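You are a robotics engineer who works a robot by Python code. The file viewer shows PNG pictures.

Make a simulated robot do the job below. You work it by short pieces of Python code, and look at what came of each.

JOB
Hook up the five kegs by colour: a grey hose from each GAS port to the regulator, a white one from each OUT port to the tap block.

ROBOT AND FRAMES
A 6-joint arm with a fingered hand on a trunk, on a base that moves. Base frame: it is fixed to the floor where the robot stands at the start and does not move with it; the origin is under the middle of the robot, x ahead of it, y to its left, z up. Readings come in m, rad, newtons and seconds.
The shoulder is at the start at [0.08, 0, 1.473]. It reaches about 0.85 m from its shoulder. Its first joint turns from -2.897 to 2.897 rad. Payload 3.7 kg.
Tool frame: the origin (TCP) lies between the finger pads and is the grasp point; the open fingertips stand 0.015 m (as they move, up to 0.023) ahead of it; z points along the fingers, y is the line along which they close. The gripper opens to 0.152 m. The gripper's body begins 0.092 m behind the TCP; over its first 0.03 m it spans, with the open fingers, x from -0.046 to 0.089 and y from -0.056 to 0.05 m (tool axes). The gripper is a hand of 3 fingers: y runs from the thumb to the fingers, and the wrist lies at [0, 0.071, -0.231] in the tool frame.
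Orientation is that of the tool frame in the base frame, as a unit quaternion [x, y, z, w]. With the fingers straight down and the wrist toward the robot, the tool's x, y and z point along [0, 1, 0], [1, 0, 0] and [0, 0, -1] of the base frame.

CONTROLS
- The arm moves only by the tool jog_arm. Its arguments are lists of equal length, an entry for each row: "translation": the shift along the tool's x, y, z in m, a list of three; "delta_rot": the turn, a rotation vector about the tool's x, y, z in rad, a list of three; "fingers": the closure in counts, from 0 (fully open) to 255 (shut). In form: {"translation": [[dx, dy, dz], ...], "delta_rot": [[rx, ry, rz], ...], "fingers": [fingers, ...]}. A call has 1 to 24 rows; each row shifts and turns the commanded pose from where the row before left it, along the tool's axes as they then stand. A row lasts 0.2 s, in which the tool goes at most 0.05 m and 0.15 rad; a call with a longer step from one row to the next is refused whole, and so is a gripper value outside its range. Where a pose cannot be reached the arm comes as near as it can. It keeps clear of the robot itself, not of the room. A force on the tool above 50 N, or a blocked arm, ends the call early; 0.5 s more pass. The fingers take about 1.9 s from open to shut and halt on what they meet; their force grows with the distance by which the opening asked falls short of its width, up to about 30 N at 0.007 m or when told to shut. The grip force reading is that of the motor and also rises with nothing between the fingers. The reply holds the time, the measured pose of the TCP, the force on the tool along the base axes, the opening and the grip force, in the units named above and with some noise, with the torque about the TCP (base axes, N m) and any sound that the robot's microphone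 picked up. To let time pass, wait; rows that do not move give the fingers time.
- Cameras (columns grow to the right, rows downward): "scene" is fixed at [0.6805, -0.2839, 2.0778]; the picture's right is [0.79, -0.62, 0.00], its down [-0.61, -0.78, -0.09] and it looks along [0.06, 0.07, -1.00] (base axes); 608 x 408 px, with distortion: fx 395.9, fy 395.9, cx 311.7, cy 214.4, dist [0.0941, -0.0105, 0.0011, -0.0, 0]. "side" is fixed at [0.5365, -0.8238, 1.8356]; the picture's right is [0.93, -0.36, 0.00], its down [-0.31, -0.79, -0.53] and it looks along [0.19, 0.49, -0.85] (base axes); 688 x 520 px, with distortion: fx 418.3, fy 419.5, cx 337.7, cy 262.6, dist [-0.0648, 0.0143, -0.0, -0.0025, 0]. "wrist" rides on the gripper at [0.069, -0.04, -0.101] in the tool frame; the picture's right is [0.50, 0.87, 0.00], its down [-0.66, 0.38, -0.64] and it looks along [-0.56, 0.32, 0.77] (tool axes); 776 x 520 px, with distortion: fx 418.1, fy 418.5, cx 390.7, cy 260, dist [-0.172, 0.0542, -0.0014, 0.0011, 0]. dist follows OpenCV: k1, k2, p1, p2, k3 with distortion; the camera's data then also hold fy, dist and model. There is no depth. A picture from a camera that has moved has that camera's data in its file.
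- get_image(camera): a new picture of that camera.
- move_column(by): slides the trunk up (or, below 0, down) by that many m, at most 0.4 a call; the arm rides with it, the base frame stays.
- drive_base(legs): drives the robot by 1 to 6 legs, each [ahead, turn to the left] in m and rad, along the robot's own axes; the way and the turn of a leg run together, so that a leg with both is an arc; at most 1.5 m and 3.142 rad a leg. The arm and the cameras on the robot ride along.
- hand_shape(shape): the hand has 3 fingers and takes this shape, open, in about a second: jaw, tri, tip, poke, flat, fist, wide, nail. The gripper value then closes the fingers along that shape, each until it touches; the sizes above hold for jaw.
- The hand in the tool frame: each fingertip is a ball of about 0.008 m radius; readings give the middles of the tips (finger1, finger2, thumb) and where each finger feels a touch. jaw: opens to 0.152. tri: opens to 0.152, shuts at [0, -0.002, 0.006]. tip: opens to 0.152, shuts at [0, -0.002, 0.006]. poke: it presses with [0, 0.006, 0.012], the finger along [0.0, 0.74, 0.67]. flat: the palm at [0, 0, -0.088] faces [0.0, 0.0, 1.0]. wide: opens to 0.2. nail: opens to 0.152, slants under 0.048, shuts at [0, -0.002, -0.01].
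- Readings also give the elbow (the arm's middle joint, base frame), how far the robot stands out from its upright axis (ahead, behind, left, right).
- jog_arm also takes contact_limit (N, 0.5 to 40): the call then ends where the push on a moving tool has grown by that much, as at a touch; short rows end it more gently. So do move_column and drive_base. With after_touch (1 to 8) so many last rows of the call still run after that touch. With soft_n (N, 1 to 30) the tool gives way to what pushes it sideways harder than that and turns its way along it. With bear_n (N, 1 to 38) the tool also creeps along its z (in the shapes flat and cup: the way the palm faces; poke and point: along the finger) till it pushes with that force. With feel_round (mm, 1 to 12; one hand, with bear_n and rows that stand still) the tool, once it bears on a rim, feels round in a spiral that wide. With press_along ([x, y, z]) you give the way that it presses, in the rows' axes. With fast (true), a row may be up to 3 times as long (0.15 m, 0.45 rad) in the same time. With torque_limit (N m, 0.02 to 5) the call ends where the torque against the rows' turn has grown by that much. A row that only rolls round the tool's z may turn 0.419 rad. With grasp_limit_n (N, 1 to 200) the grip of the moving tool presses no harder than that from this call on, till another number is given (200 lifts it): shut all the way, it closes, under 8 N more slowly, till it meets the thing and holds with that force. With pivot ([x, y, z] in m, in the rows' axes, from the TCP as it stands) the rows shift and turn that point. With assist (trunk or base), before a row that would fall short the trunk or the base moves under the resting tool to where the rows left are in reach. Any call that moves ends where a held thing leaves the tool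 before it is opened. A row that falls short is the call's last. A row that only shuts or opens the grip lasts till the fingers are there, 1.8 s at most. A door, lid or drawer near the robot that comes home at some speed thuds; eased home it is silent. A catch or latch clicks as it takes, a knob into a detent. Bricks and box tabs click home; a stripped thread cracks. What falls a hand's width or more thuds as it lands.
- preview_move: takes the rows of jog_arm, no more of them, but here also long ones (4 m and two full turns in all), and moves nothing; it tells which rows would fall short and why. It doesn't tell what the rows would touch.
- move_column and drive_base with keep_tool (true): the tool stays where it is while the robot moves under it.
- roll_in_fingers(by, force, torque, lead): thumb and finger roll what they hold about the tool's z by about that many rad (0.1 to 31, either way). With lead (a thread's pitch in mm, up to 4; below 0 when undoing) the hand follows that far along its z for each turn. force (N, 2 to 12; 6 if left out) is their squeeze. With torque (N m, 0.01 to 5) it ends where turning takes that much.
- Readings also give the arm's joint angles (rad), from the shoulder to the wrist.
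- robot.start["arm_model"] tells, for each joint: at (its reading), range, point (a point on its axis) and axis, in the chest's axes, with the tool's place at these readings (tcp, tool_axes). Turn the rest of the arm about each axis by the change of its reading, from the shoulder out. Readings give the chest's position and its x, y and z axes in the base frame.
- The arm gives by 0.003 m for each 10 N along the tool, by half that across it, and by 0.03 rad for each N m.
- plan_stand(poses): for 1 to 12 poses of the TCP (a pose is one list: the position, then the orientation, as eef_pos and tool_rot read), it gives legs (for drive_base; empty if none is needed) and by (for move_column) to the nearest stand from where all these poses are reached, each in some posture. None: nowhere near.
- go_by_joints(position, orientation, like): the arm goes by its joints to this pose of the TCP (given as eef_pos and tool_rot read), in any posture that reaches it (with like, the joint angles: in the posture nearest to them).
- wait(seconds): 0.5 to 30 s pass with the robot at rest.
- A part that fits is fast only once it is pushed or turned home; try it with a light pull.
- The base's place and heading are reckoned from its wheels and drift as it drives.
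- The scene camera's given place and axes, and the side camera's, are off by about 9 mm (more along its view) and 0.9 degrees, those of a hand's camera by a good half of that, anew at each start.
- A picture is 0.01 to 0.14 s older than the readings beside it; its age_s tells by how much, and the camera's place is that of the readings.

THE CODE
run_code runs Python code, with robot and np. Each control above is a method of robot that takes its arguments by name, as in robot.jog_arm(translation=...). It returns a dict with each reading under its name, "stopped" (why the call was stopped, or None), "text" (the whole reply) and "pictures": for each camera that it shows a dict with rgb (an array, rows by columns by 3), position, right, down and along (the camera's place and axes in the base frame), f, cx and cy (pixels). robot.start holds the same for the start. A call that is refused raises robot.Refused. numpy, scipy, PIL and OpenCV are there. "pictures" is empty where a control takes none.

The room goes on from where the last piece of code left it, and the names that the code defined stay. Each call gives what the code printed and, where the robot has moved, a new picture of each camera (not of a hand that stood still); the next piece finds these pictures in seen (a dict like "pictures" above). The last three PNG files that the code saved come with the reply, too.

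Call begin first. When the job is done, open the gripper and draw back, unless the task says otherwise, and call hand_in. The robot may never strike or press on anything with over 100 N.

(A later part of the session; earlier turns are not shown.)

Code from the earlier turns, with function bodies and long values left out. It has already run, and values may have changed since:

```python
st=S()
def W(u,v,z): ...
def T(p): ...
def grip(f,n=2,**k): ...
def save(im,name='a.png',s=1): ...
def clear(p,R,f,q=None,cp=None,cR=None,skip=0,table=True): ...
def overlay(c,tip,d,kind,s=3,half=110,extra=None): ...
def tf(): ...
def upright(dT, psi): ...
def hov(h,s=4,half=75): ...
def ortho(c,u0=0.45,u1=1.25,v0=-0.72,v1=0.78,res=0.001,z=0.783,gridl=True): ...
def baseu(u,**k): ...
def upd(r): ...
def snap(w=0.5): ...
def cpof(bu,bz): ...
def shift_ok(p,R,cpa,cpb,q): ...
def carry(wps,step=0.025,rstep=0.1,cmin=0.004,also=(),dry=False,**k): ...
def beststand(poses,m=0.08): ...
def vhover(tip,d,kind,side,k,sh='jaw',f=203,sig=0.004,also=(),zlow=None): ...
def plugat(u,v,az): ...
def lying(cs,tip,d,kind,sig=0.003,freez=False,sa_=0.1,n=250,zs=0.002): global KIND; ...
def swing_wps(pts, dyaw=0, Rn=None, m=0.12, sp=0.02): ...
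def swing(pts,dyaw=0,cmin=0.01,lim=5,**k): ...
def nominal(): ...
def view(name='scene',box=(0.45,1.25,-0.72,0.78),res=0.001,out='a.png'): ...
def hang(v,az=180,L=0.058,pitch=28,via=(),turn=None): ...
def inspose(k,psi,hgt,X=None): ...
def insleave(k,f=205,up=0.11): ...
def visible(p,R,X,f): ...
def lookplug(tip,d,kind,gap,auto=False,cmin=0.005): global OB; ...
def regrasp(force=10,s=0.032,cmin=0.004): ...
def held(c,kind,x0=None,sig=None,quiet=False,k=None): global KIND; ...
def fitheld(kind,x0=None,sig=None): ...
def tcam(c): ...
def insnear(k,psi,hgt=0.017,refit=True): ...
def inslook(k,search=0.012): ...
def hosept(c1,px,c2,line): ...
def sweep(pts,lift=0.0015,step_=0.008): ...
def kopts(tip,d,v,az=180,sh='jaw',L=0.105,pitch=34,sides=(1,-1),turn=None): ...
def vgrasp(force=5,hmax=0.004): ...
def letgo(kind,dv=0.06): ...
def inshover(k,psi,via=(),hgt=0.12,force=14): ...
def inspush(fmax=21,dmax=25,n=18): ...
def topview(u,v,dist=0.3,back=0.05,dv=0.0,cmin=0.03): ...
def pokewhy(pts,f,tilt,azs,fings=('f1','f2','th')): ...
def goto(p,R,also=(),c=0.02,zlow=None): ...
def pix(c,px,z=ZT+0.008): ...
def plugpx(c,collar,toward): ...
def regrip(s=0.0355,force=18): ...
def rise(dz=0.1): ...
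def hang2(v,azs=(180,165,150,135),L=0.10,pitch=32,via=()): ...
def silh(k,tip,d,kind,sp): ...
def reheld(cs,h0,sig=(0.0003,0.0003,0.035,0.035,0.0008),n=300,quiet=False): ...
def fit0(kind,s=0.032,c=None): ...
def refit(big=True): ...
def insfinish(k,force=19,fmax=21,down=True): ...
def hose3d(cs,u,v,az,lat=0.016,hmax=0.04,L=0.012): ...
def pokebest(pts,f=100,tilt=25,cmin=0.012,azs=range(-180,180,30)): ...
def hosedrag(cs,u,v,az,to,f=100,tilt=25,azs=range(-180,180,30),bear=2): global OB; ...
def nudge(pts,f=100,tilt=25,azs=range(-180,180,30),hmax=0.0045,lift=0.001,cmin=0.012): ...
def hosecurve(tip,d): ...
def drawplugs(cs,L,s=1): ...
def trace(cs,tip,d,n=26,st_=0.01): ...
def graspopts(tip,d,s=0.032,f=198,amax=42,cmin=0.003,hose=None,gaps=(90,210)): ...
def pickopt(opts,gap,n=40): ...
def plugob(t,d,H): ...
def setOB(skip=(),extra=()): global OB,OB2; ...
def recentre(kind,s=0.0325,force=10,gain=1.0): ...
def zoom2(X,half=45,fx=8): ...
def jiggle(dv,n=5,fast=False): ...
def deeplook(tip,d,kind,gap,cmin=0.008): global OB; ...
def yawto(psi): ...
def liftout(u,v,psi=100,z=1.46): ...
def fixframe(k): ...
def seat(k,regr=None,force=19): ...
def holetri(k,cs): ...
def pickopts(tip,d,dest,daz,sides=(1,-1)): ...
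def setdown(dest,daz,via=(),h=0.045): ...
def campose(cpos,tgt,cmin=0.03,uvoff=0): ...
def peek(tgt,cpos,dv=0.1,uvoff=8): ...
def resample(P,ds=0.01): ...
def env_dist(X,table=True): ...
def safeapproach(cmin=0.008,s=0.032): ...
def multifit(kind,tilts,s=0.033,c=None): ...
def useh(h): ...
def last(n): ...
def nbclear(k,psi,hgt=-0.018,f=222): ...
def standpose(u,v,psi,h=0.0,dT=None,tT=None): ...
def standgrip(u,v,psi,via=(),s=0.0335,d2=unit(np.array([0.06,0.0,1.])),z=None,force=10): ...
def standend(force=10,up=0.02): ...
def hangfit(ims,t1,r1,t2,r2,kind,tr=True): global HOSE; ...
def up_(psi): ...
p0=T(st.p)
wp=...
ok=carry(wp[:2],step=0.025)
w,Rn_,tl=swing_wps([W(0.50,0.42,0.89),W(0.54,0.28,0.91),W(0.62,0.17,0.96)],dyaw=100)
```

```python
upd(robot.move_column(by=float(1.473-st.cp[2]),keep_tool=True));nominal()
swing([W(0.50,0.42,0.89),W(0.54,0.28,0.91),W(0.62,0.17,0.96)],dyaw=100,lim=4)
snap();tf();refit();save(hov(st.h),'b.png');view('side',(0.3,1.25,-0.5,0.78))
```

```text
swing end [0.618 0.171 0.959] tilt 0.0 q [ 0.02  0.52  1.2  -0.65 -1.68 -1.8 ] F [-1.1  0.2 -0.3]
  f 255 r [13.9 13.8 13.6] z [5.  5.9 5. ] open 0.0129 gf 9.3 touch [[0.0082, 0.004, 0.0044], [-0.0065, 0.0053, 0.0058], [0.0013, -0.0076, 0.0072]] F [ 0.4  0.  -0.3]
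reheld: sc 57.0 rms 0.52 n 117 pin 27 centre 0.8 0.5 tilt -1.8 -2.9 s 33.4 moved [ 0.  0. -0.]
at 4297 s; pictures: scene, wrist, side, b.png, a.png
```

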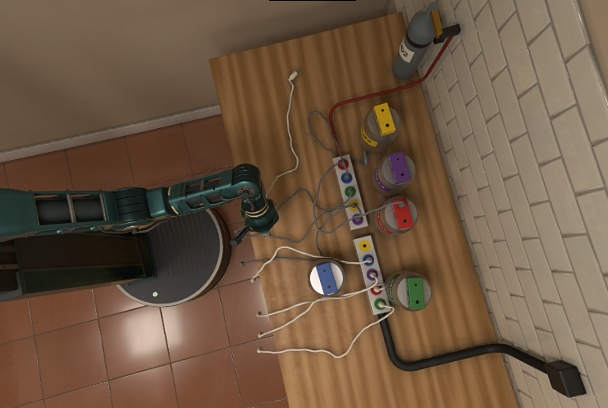

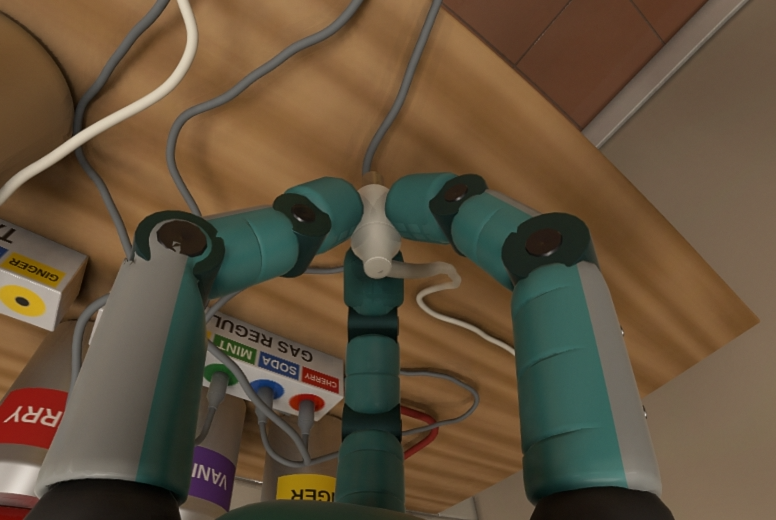

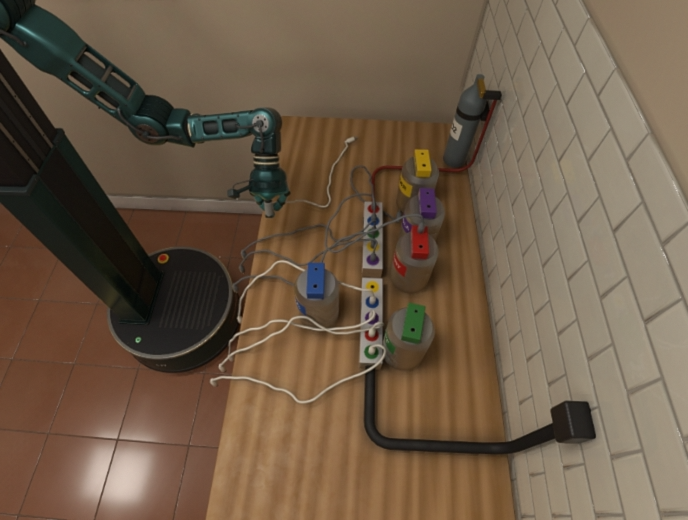

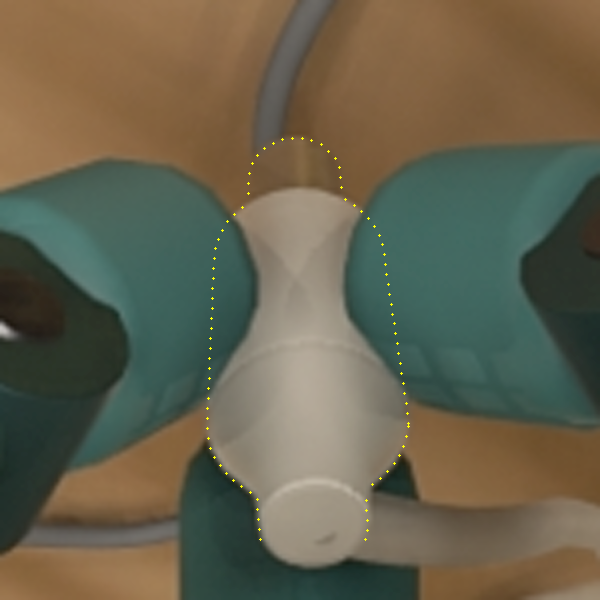

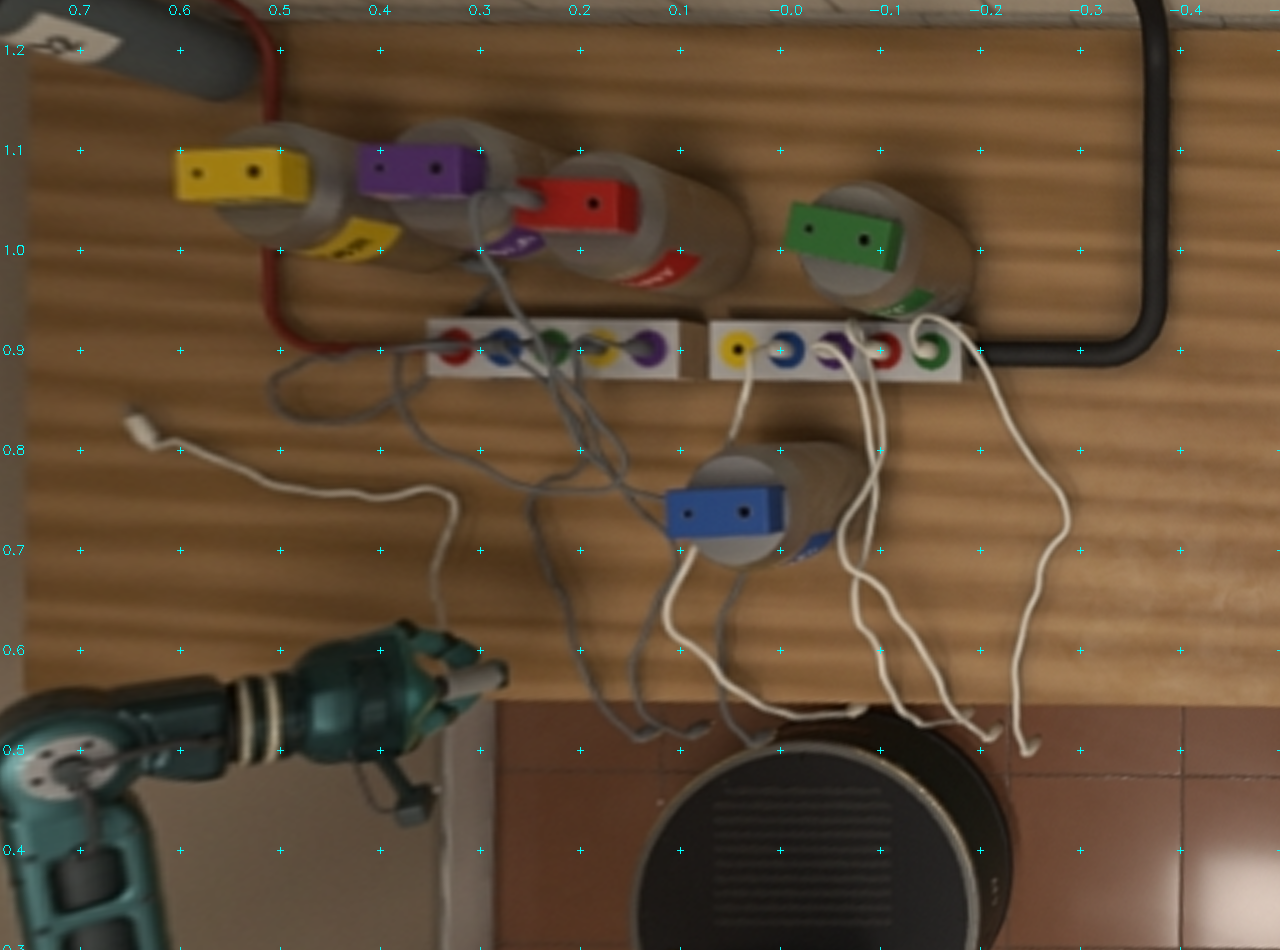

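```python
for psi in (120,128,135): 
    cl=clear(*inspose('Tyellow',psi,-0.016),222,skip=1);b=beststand([inspose('Tyellow',psi,-0.045),inspose('Tyellow',psi,0.06)],0.06)
    print(psi,nbclear('Tyellow',psi),'env %.1f %s'%(1000*cl[0],cl[1]),None if b is None else (round(b[0],2),T(b[1]).round(2)))
st.cA=st.c
im=inshover('Tyellow',128,via=[(W(0.72,0.10,1.0),up_(110)),(W(0.82,0.055,0.985),up_(125))],hgt=0.075,force=12)
save(im,'b.png');view('side',(0.3,1.25,-0.5,0.78));print(T(st.cp))
```

```text
120 [(np.float64(7.2), 'Tblue'), (np.float64(40.8), 'Rpurple')] env 15.9 kegR (np.float64(0.21), array([0.4 , 0.24, 1.47]))
128 [(np.float64(11.2), 'Tblue'), (np.float64(35.6), 'Rpurple')] env 21.1 kegR (np.float64(0.21), array([0.4 , 0.24, 1.47]))
135 [(np.float64(14.9), 'Tblue'), (np.float64(31.5), 'Rpurple')] env 25.6 kegR (np.float64(0.16), array([0.4 , 0.24, 1.47]))
  stand -> [0.276 0.24  1.465]
  stand -> [0.397 0.241 1.465]
reheld: sc 52.6 rms 0.38 n 103 pin 25 centre 0.4 0.8 tilt -0.7 -3.4 s 33.9 moved [ 0.2 -0.   0.6]
hole q 0.74 off nominal [-4.5 -2.5  0. ] tip-hole [ 5.   2.2 27.9]
reheld: sc 51.3 rms 0.60 n 103 pin 18 centre 0.5 0.6 tilt -1.2 -3.2 s 33.9 moved [-0.1  0.  -0. ]
hole q 0.69 off nominal [-4.3 -2.2  0. ] tip-hole [ 0.4 -0.2 17. ]
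[0.3986 0.2395 1.4662]
at 4314 s; pictures: scene, wrist, side, b.png, a.png
```

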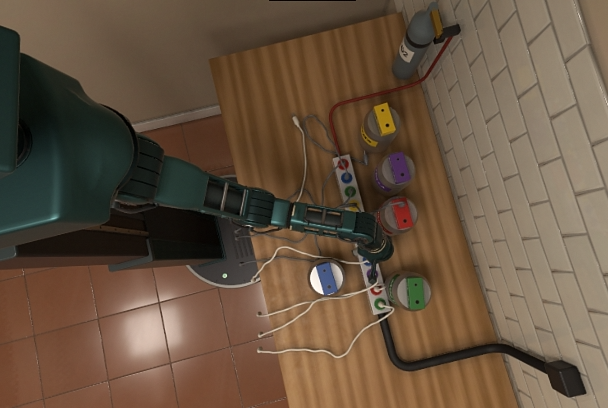

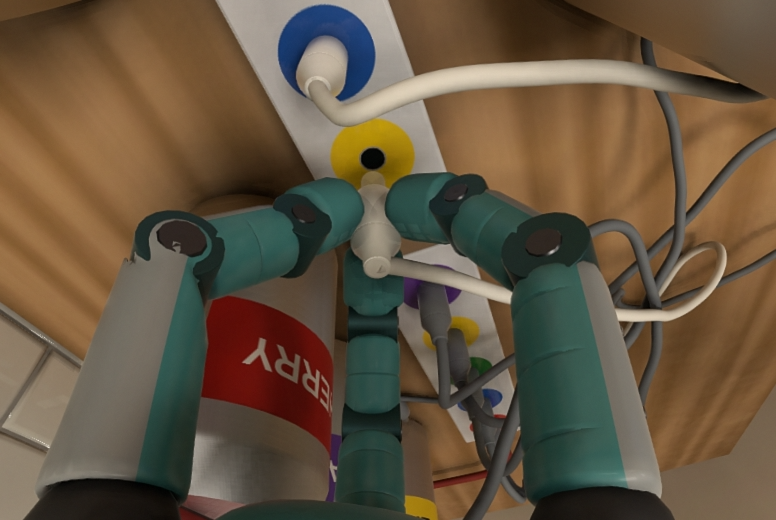

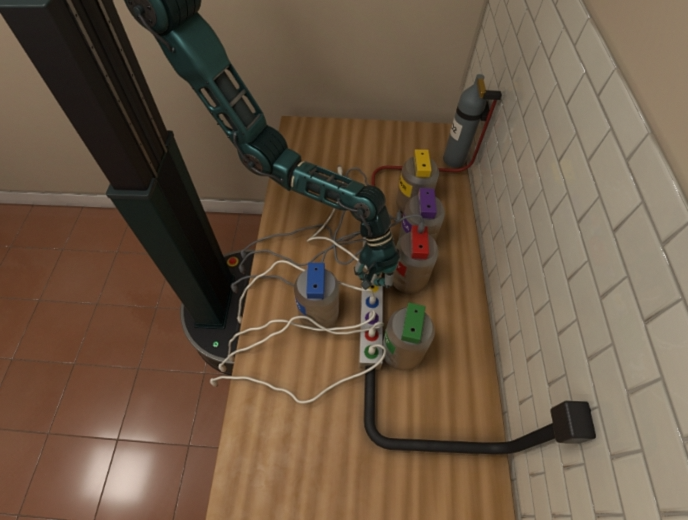

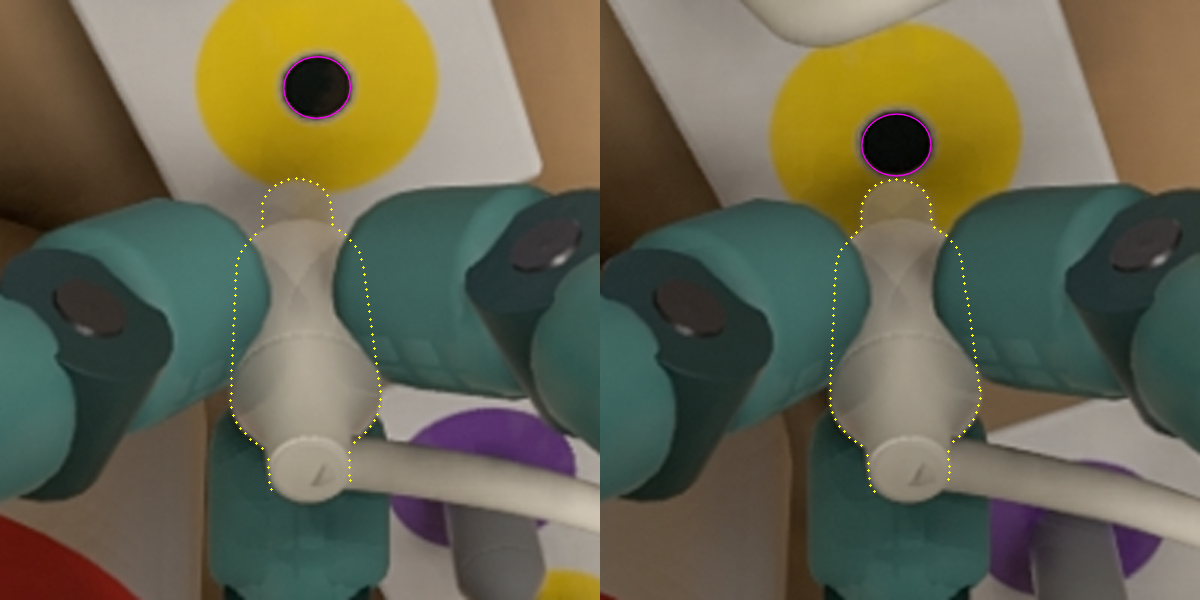

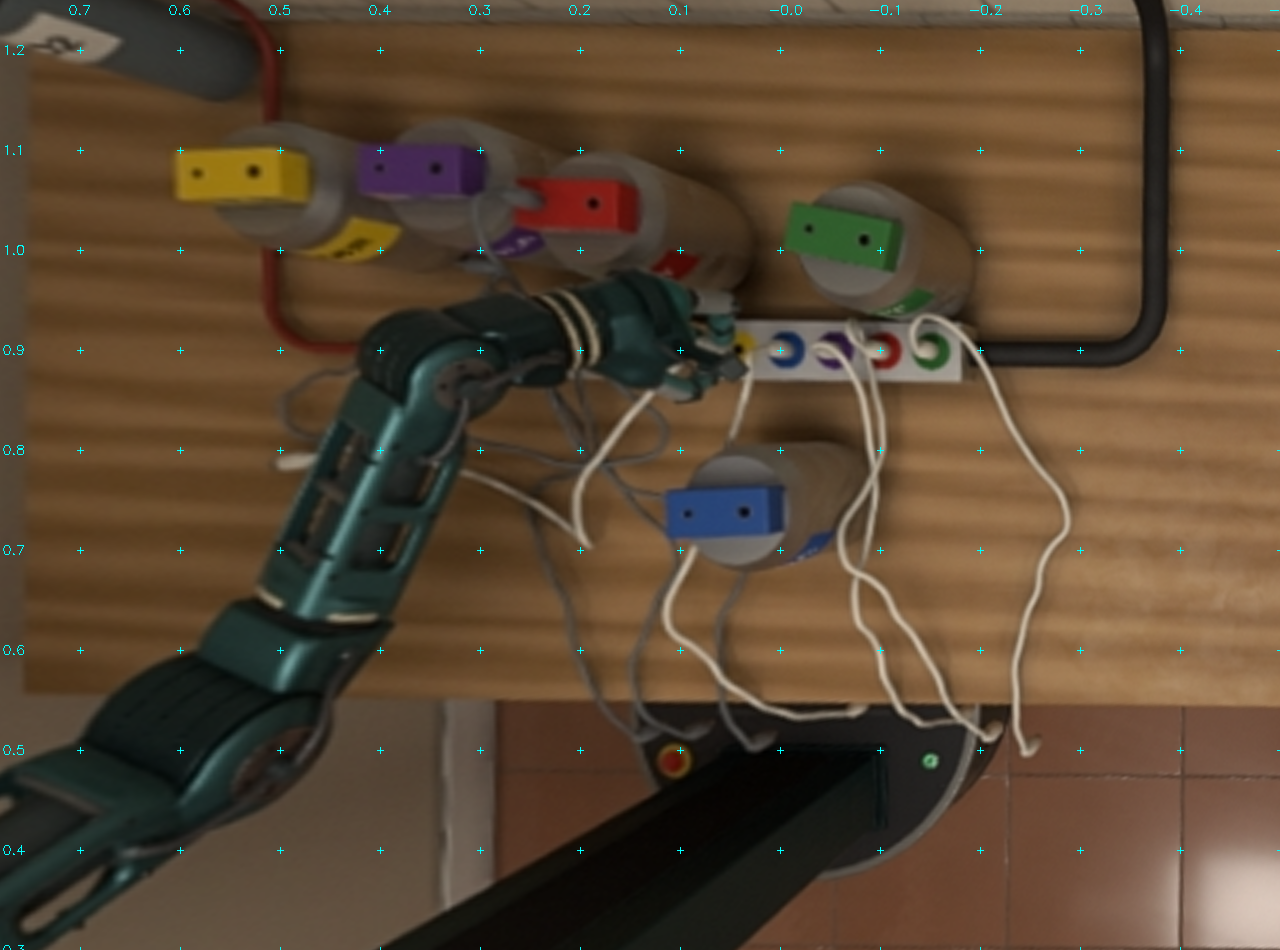

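```python
ok=seat('Tyellow');print(ok)
if ok:
    fixframe('Tyellow');insleave('Tyellow',f=212,up=0.13);setOB()
view('side',(0.3,1.25,-0.5,0.78))
```

```text
left [-0.1  0.2 -0.7]
STOPPED: stopped in row 8: the force on the tool changed by as much as was asked; th
tip-hole [-0.4  0.  -4.3] F [0.8 1.2 0.8] touch [[7.6, 3.8, 5.3], [-5.9, 5.3, 5.9], [1.3, -7.8, 5.0]]
4.9:2(1) 7.7:2(1) 7.1:3(1) 7.4:4(1) 10.3:3(1)
tip-hole [ -0.   -0.2 -10. ] F [0.3 1.3 3.5] touch [[8.2, 4.1, 5.3], [-5.8, 5.9, 5.5], [0.9, -6.9, 5.2]]
  >> heard: snap
11.7:4(1) 12.2:5(1) 12.6:7(1) 12.8:7(1) 13.8:11(1) 14.3:12(2) 15.6:13(2) 18.5:11(2) 20.3:11(2) 20.6:14(2)
tip-hole [  1.4  -0.2 -20.1] F [-0.7  2.1 14.3] touch [[7.5, 3.8, 4.2], [-5.9, 4.7, 5.0], [0.8, -5.4, 5.2]]
True
  unload depth 18.9 F [0.9 0.1 1. ]
  unload depth 19.2 F [-0.3  0.  -2.9]
  unload depth 19.3 F [-0.1  0.7 -1. ]
pull test ok ['R1', 'Rblue', 'Rgreen', 'Rpurple', 'Rred', 'Ryellow', 'Tblue', 'Tgreen', 'Tpurple', 'Tred', 'Tyellow']
at 4359 s; pictures: scene, wrist, side, a.png
```

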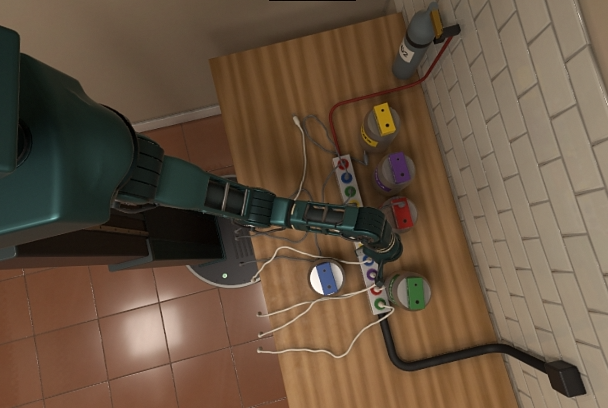

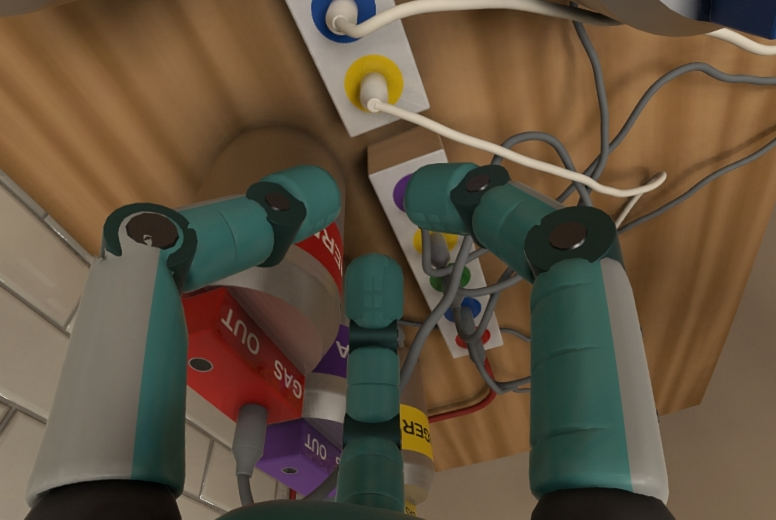

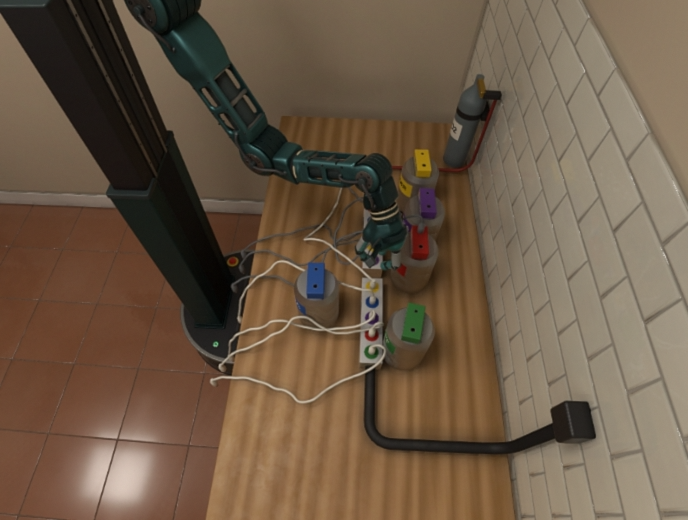

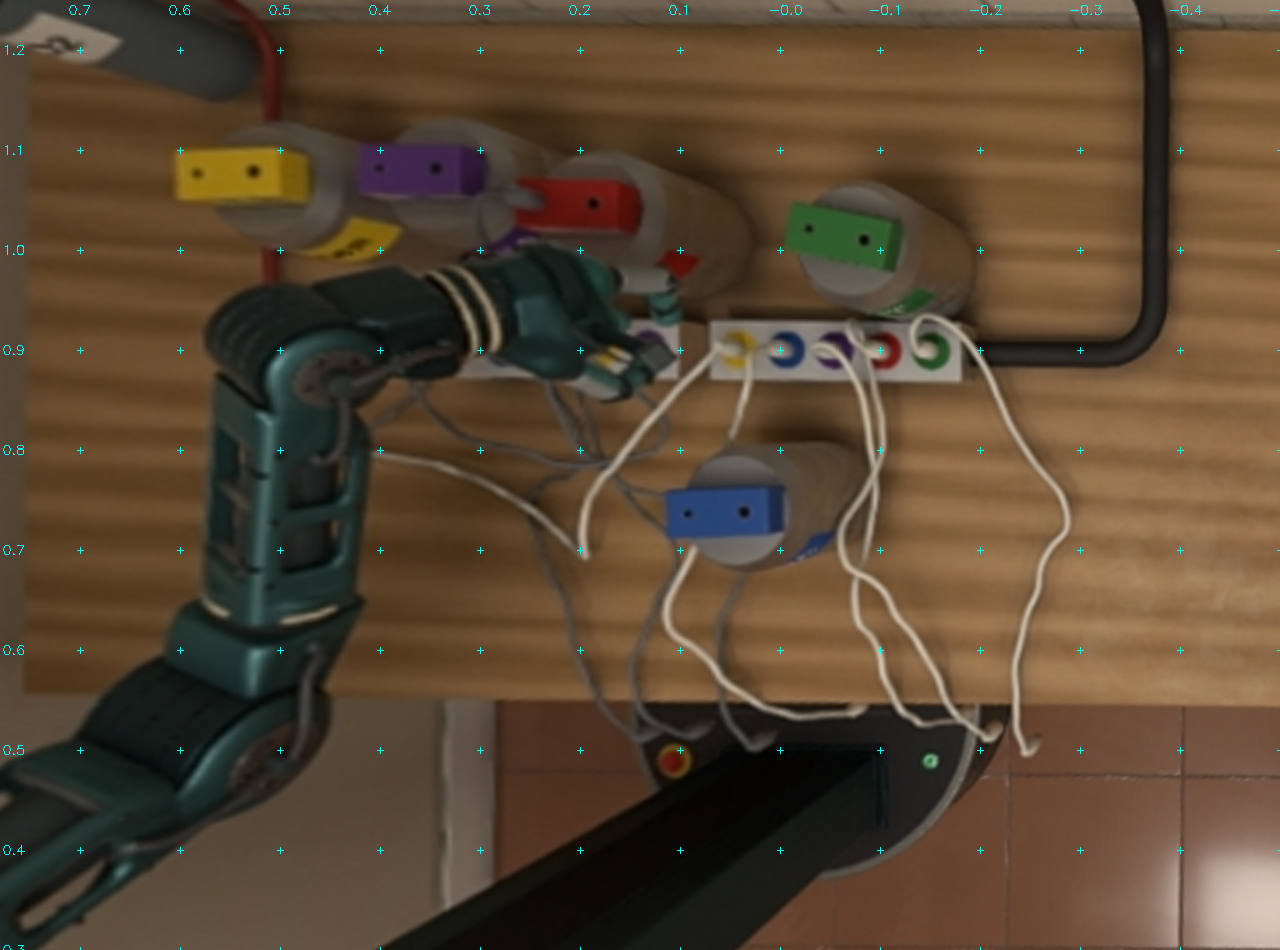

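```python
rise(0.1);grip(0,3)
cT=topview(0.76,0.42,0.29,back=0.04)
print(T(st.cp));save(ortho(cT,0.5,0.98,0.05,0.7,0.0005),'a.png')
```

```text
[0.4019 0.2413 1.4655]
at 4367 s; pictures: scene, wrist, side, a.png
```

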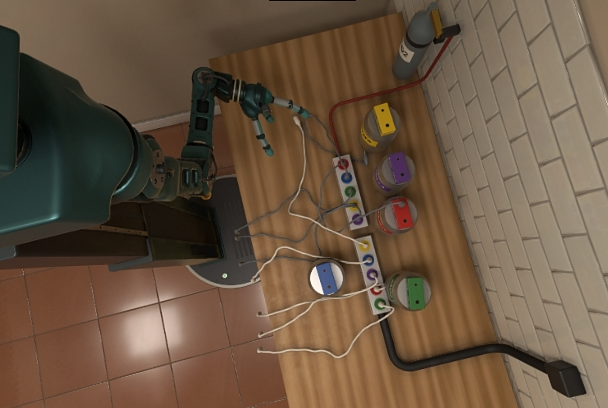

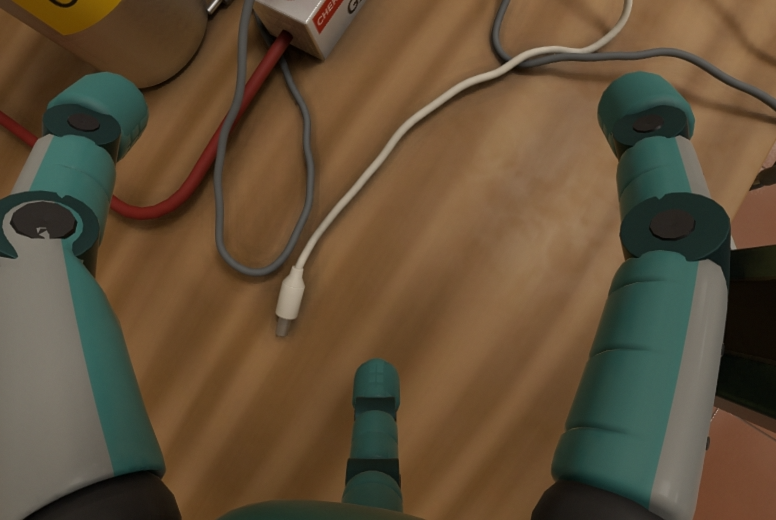

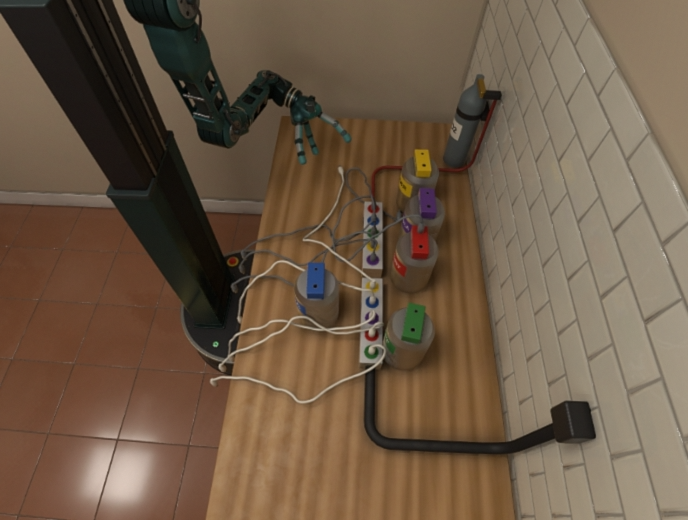

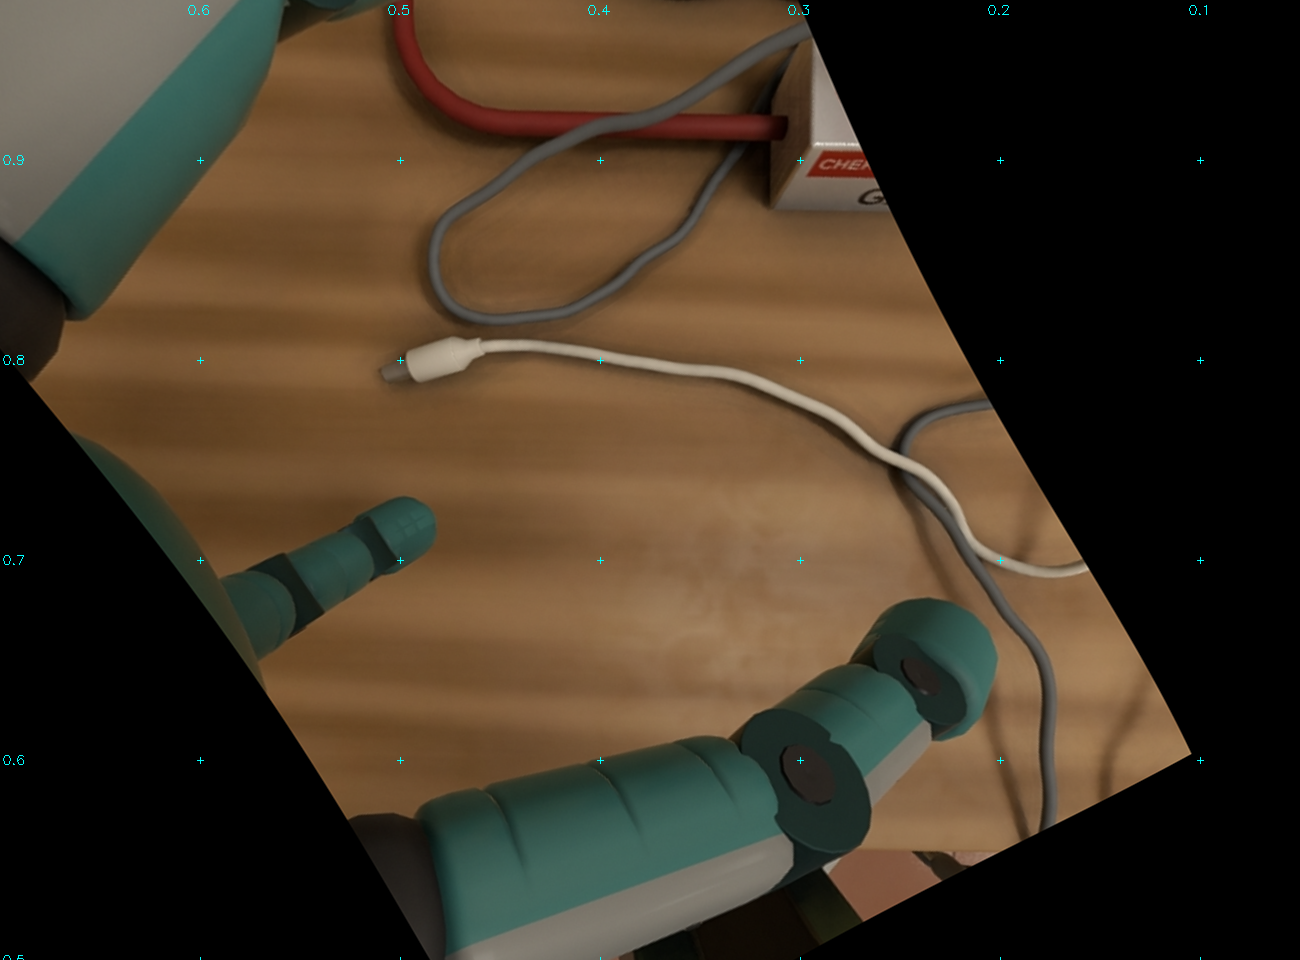

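```python
tip,d=lying(cT,*plugat(0.7925,0.508,106),'w',.003)
save(overlay(cT,tip,d,'w'),'a.png')
kopts(tip,d,0.28,az=170,L=0.10)
```

```text
fit score 0.91 rms 0.29 n 86 tip [0.792  0.5073 0.787 ] az 105.6 el 0.0 moved [-0.5 -0.7 -0. ]
side 1 k 0 phi -164 [0.44 0.24 1.47] q7 -1.22 clr 0.048 redpipe hang fails at 14/25
side 1 k 1 phi -44 [0.4  0.24 1.47] q7 1.94 clr 0.048 redpipe hang (2, array([0.12, 0.24, 1.47]))
side -1 k 0 phi 16 [0.44 0.24 1.47] q7 1.09 clr 0.057 redpipe hang fails at 14/25
side -1 k 2 phi -104 [0.4  0.24 1.47] q7 -2.39 clr 0.057 redpipe hang fails at 5/25
at 4367 s; pictures: a.png
```

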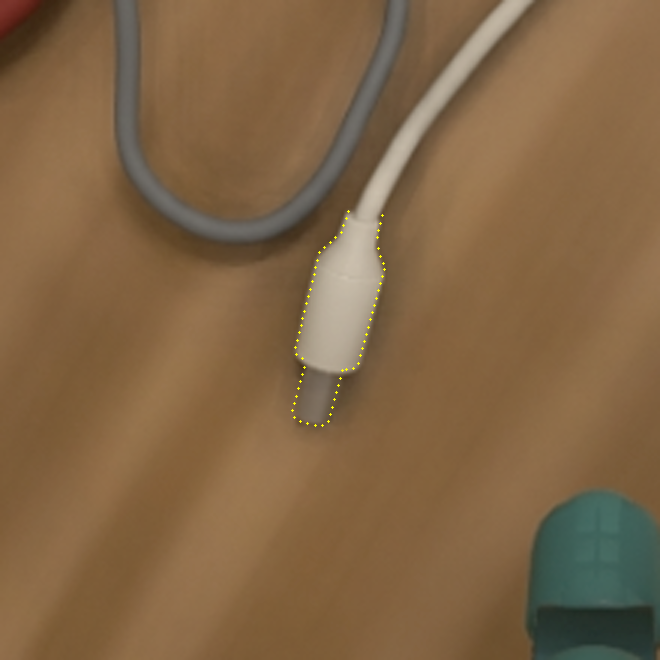

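```python
im=vhover(tip,d,'w',1,1);save(im,'a.png')
ok=vgrasp(6);print(ok)
```

```text
fit score 0.46 rms 0.43 n 92 tip [0.7943 0.5086 0.787 ] az 92.2 el 0.0 moved [2.3 1.3 0. ]
STOPPED: stopped in row 13: the force on the tool changed by as much as was asked; t
touch height 1.4 None
  f 255 r [14.9 19.1 10.4] z [4.3 7.3 4.8] open 0.0135 gf 4.7 touch [[0.0069, 0.0078, 0.0026], [-0.0122, 0.0058, 0.0061], [-0.0039, -0.0084, 0.0057]] F [ 0.  -0.4  0.2]
True
at 4388 s; pictures: scene, wrist, side, a.png
```

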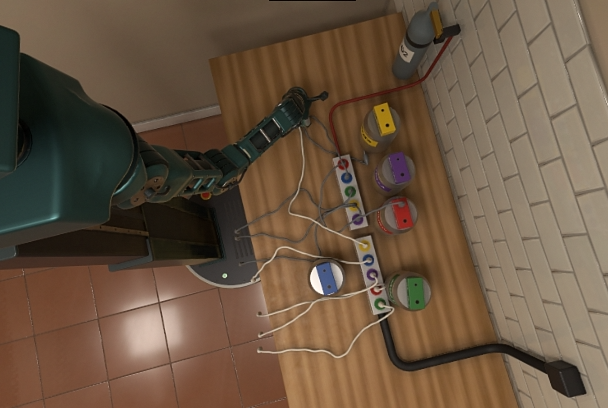

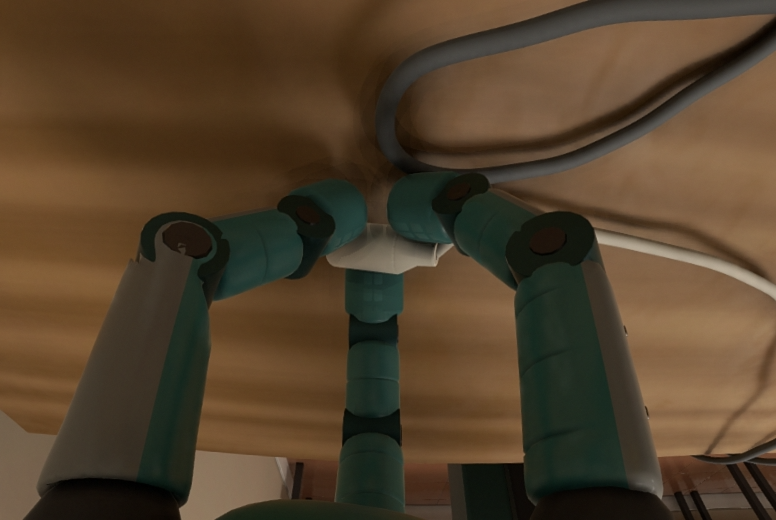

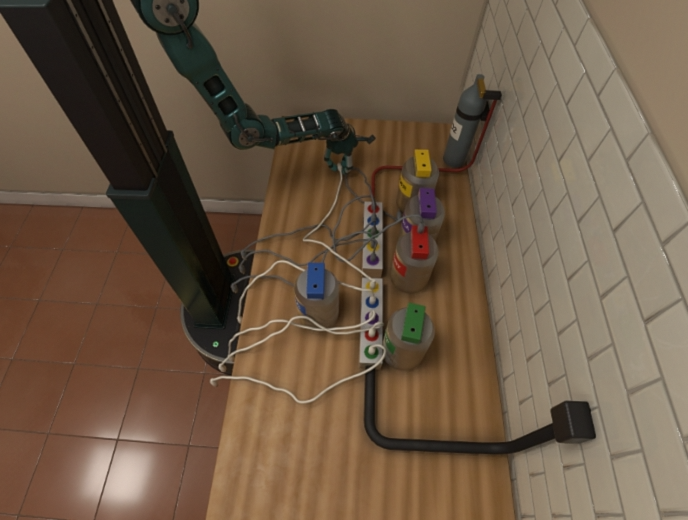

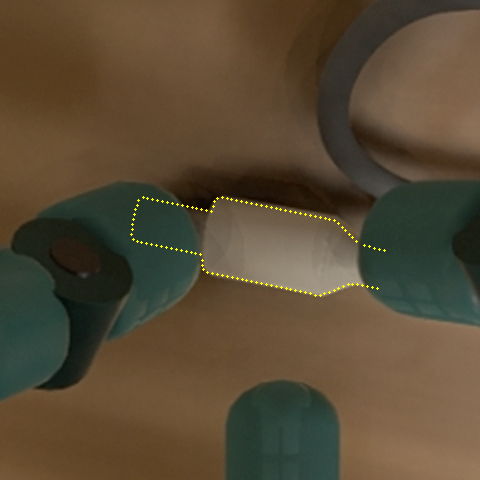

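```python
nominal()
ok=hang(0.28,az=170,L=.10,pitch=34,via=[(0.68,0.46,0.83),(0.57,0.37,0.83)]);print(ok)
snap(0.5);view('scene',(0.3,1.25,-0.5,0.78))
```

```text
stand -> [0.243 0.245 1.371]
  stand -> [0.084 0.247 1.472]
  f 255 r [14.  19.1 10.4] z [4.8 7.3 4.8] open 0.0125 gf 6.4 touch [[0.0057, 0.0072, 0.0032], [-0.0121, 0.0063, 0.0062], [-0.0037, -0.0069, 0.0058]] F [-0.4  0.2 -0.1]
True
at 4413 s; pictures: scene, wrist, side, a.png
```

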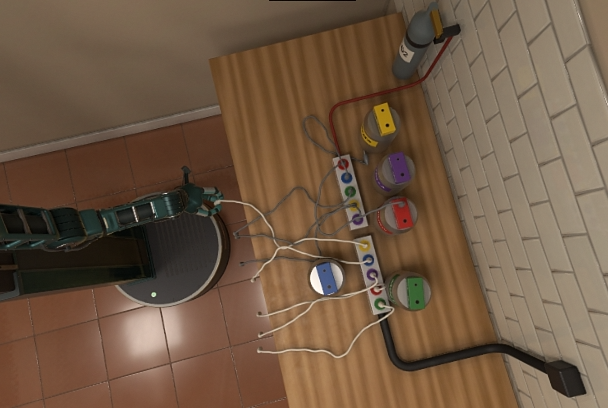

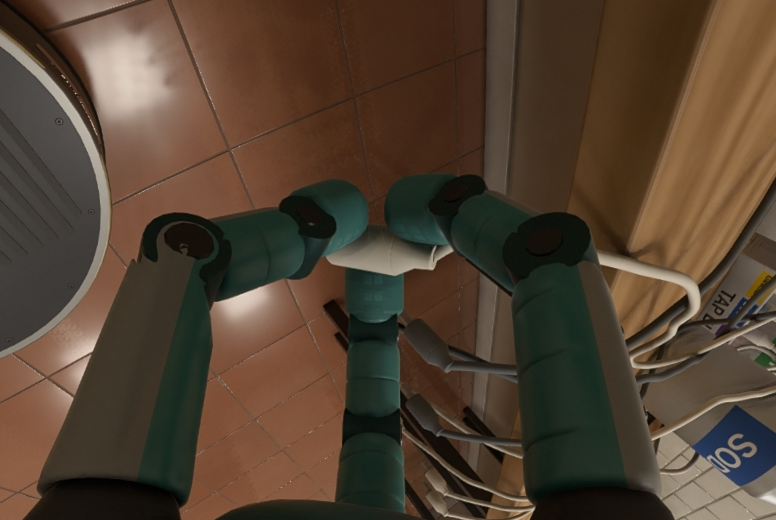

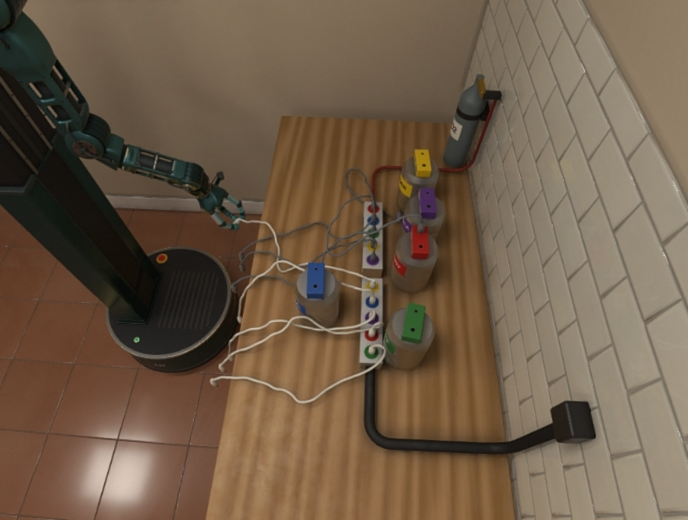

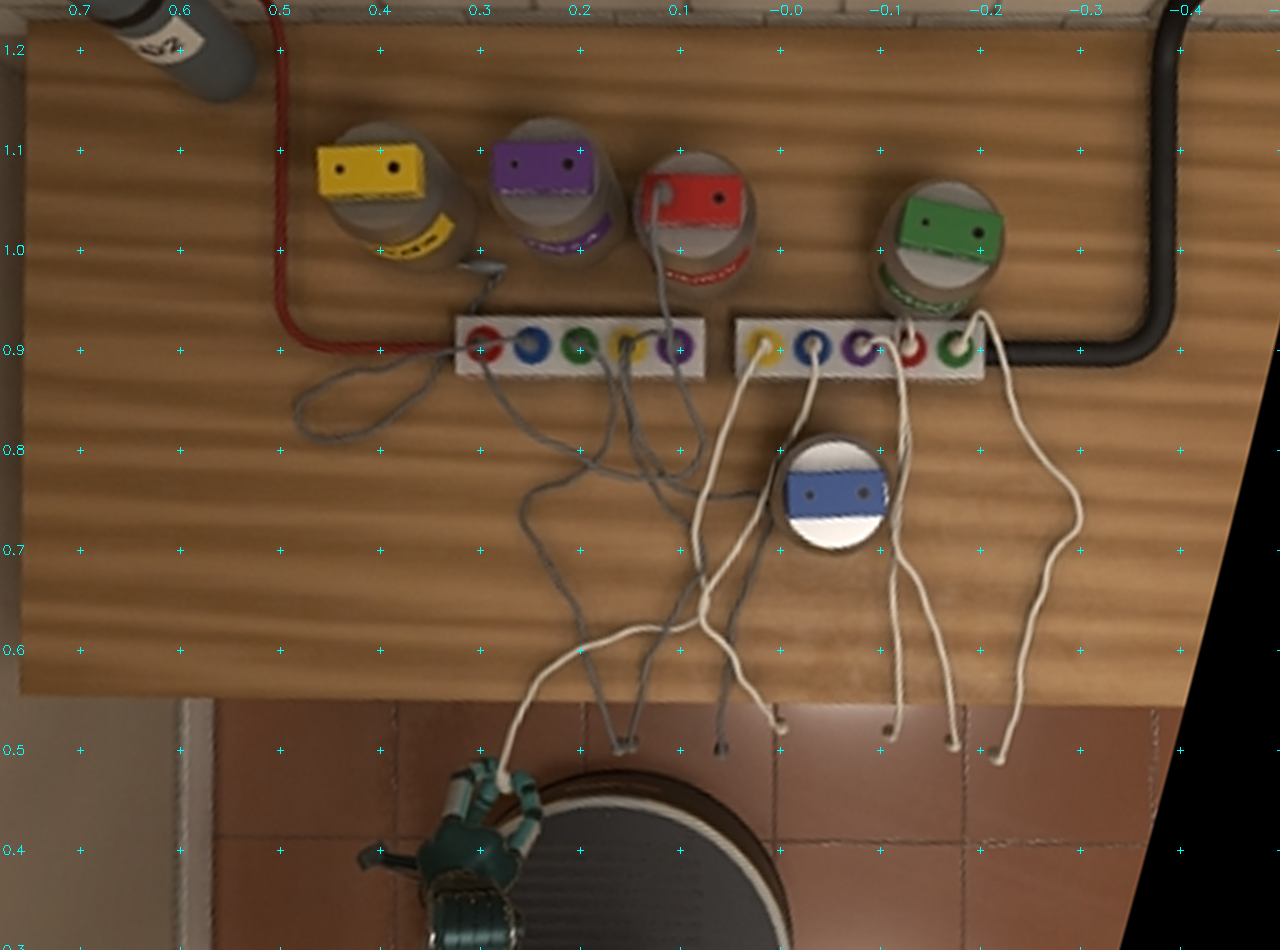

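```python
tH,dH=letgo('w');print(T(tH).round(3),T(dH).round(2));view('scene',(0.3,1.25,-0.5,0.78))
```

```text
fit score 0.64 rms 0.39 n 98 tip [0.5128 0.2598 0.5987] az -57.7 el -83.7 moved [  6.3 -11.2 -18.5]
[0.513 0.26  0.599] [ 0.06 -0.09 -0.99]
at 4422 s; pictures: scene, wrist, side, b.png, a.png
```

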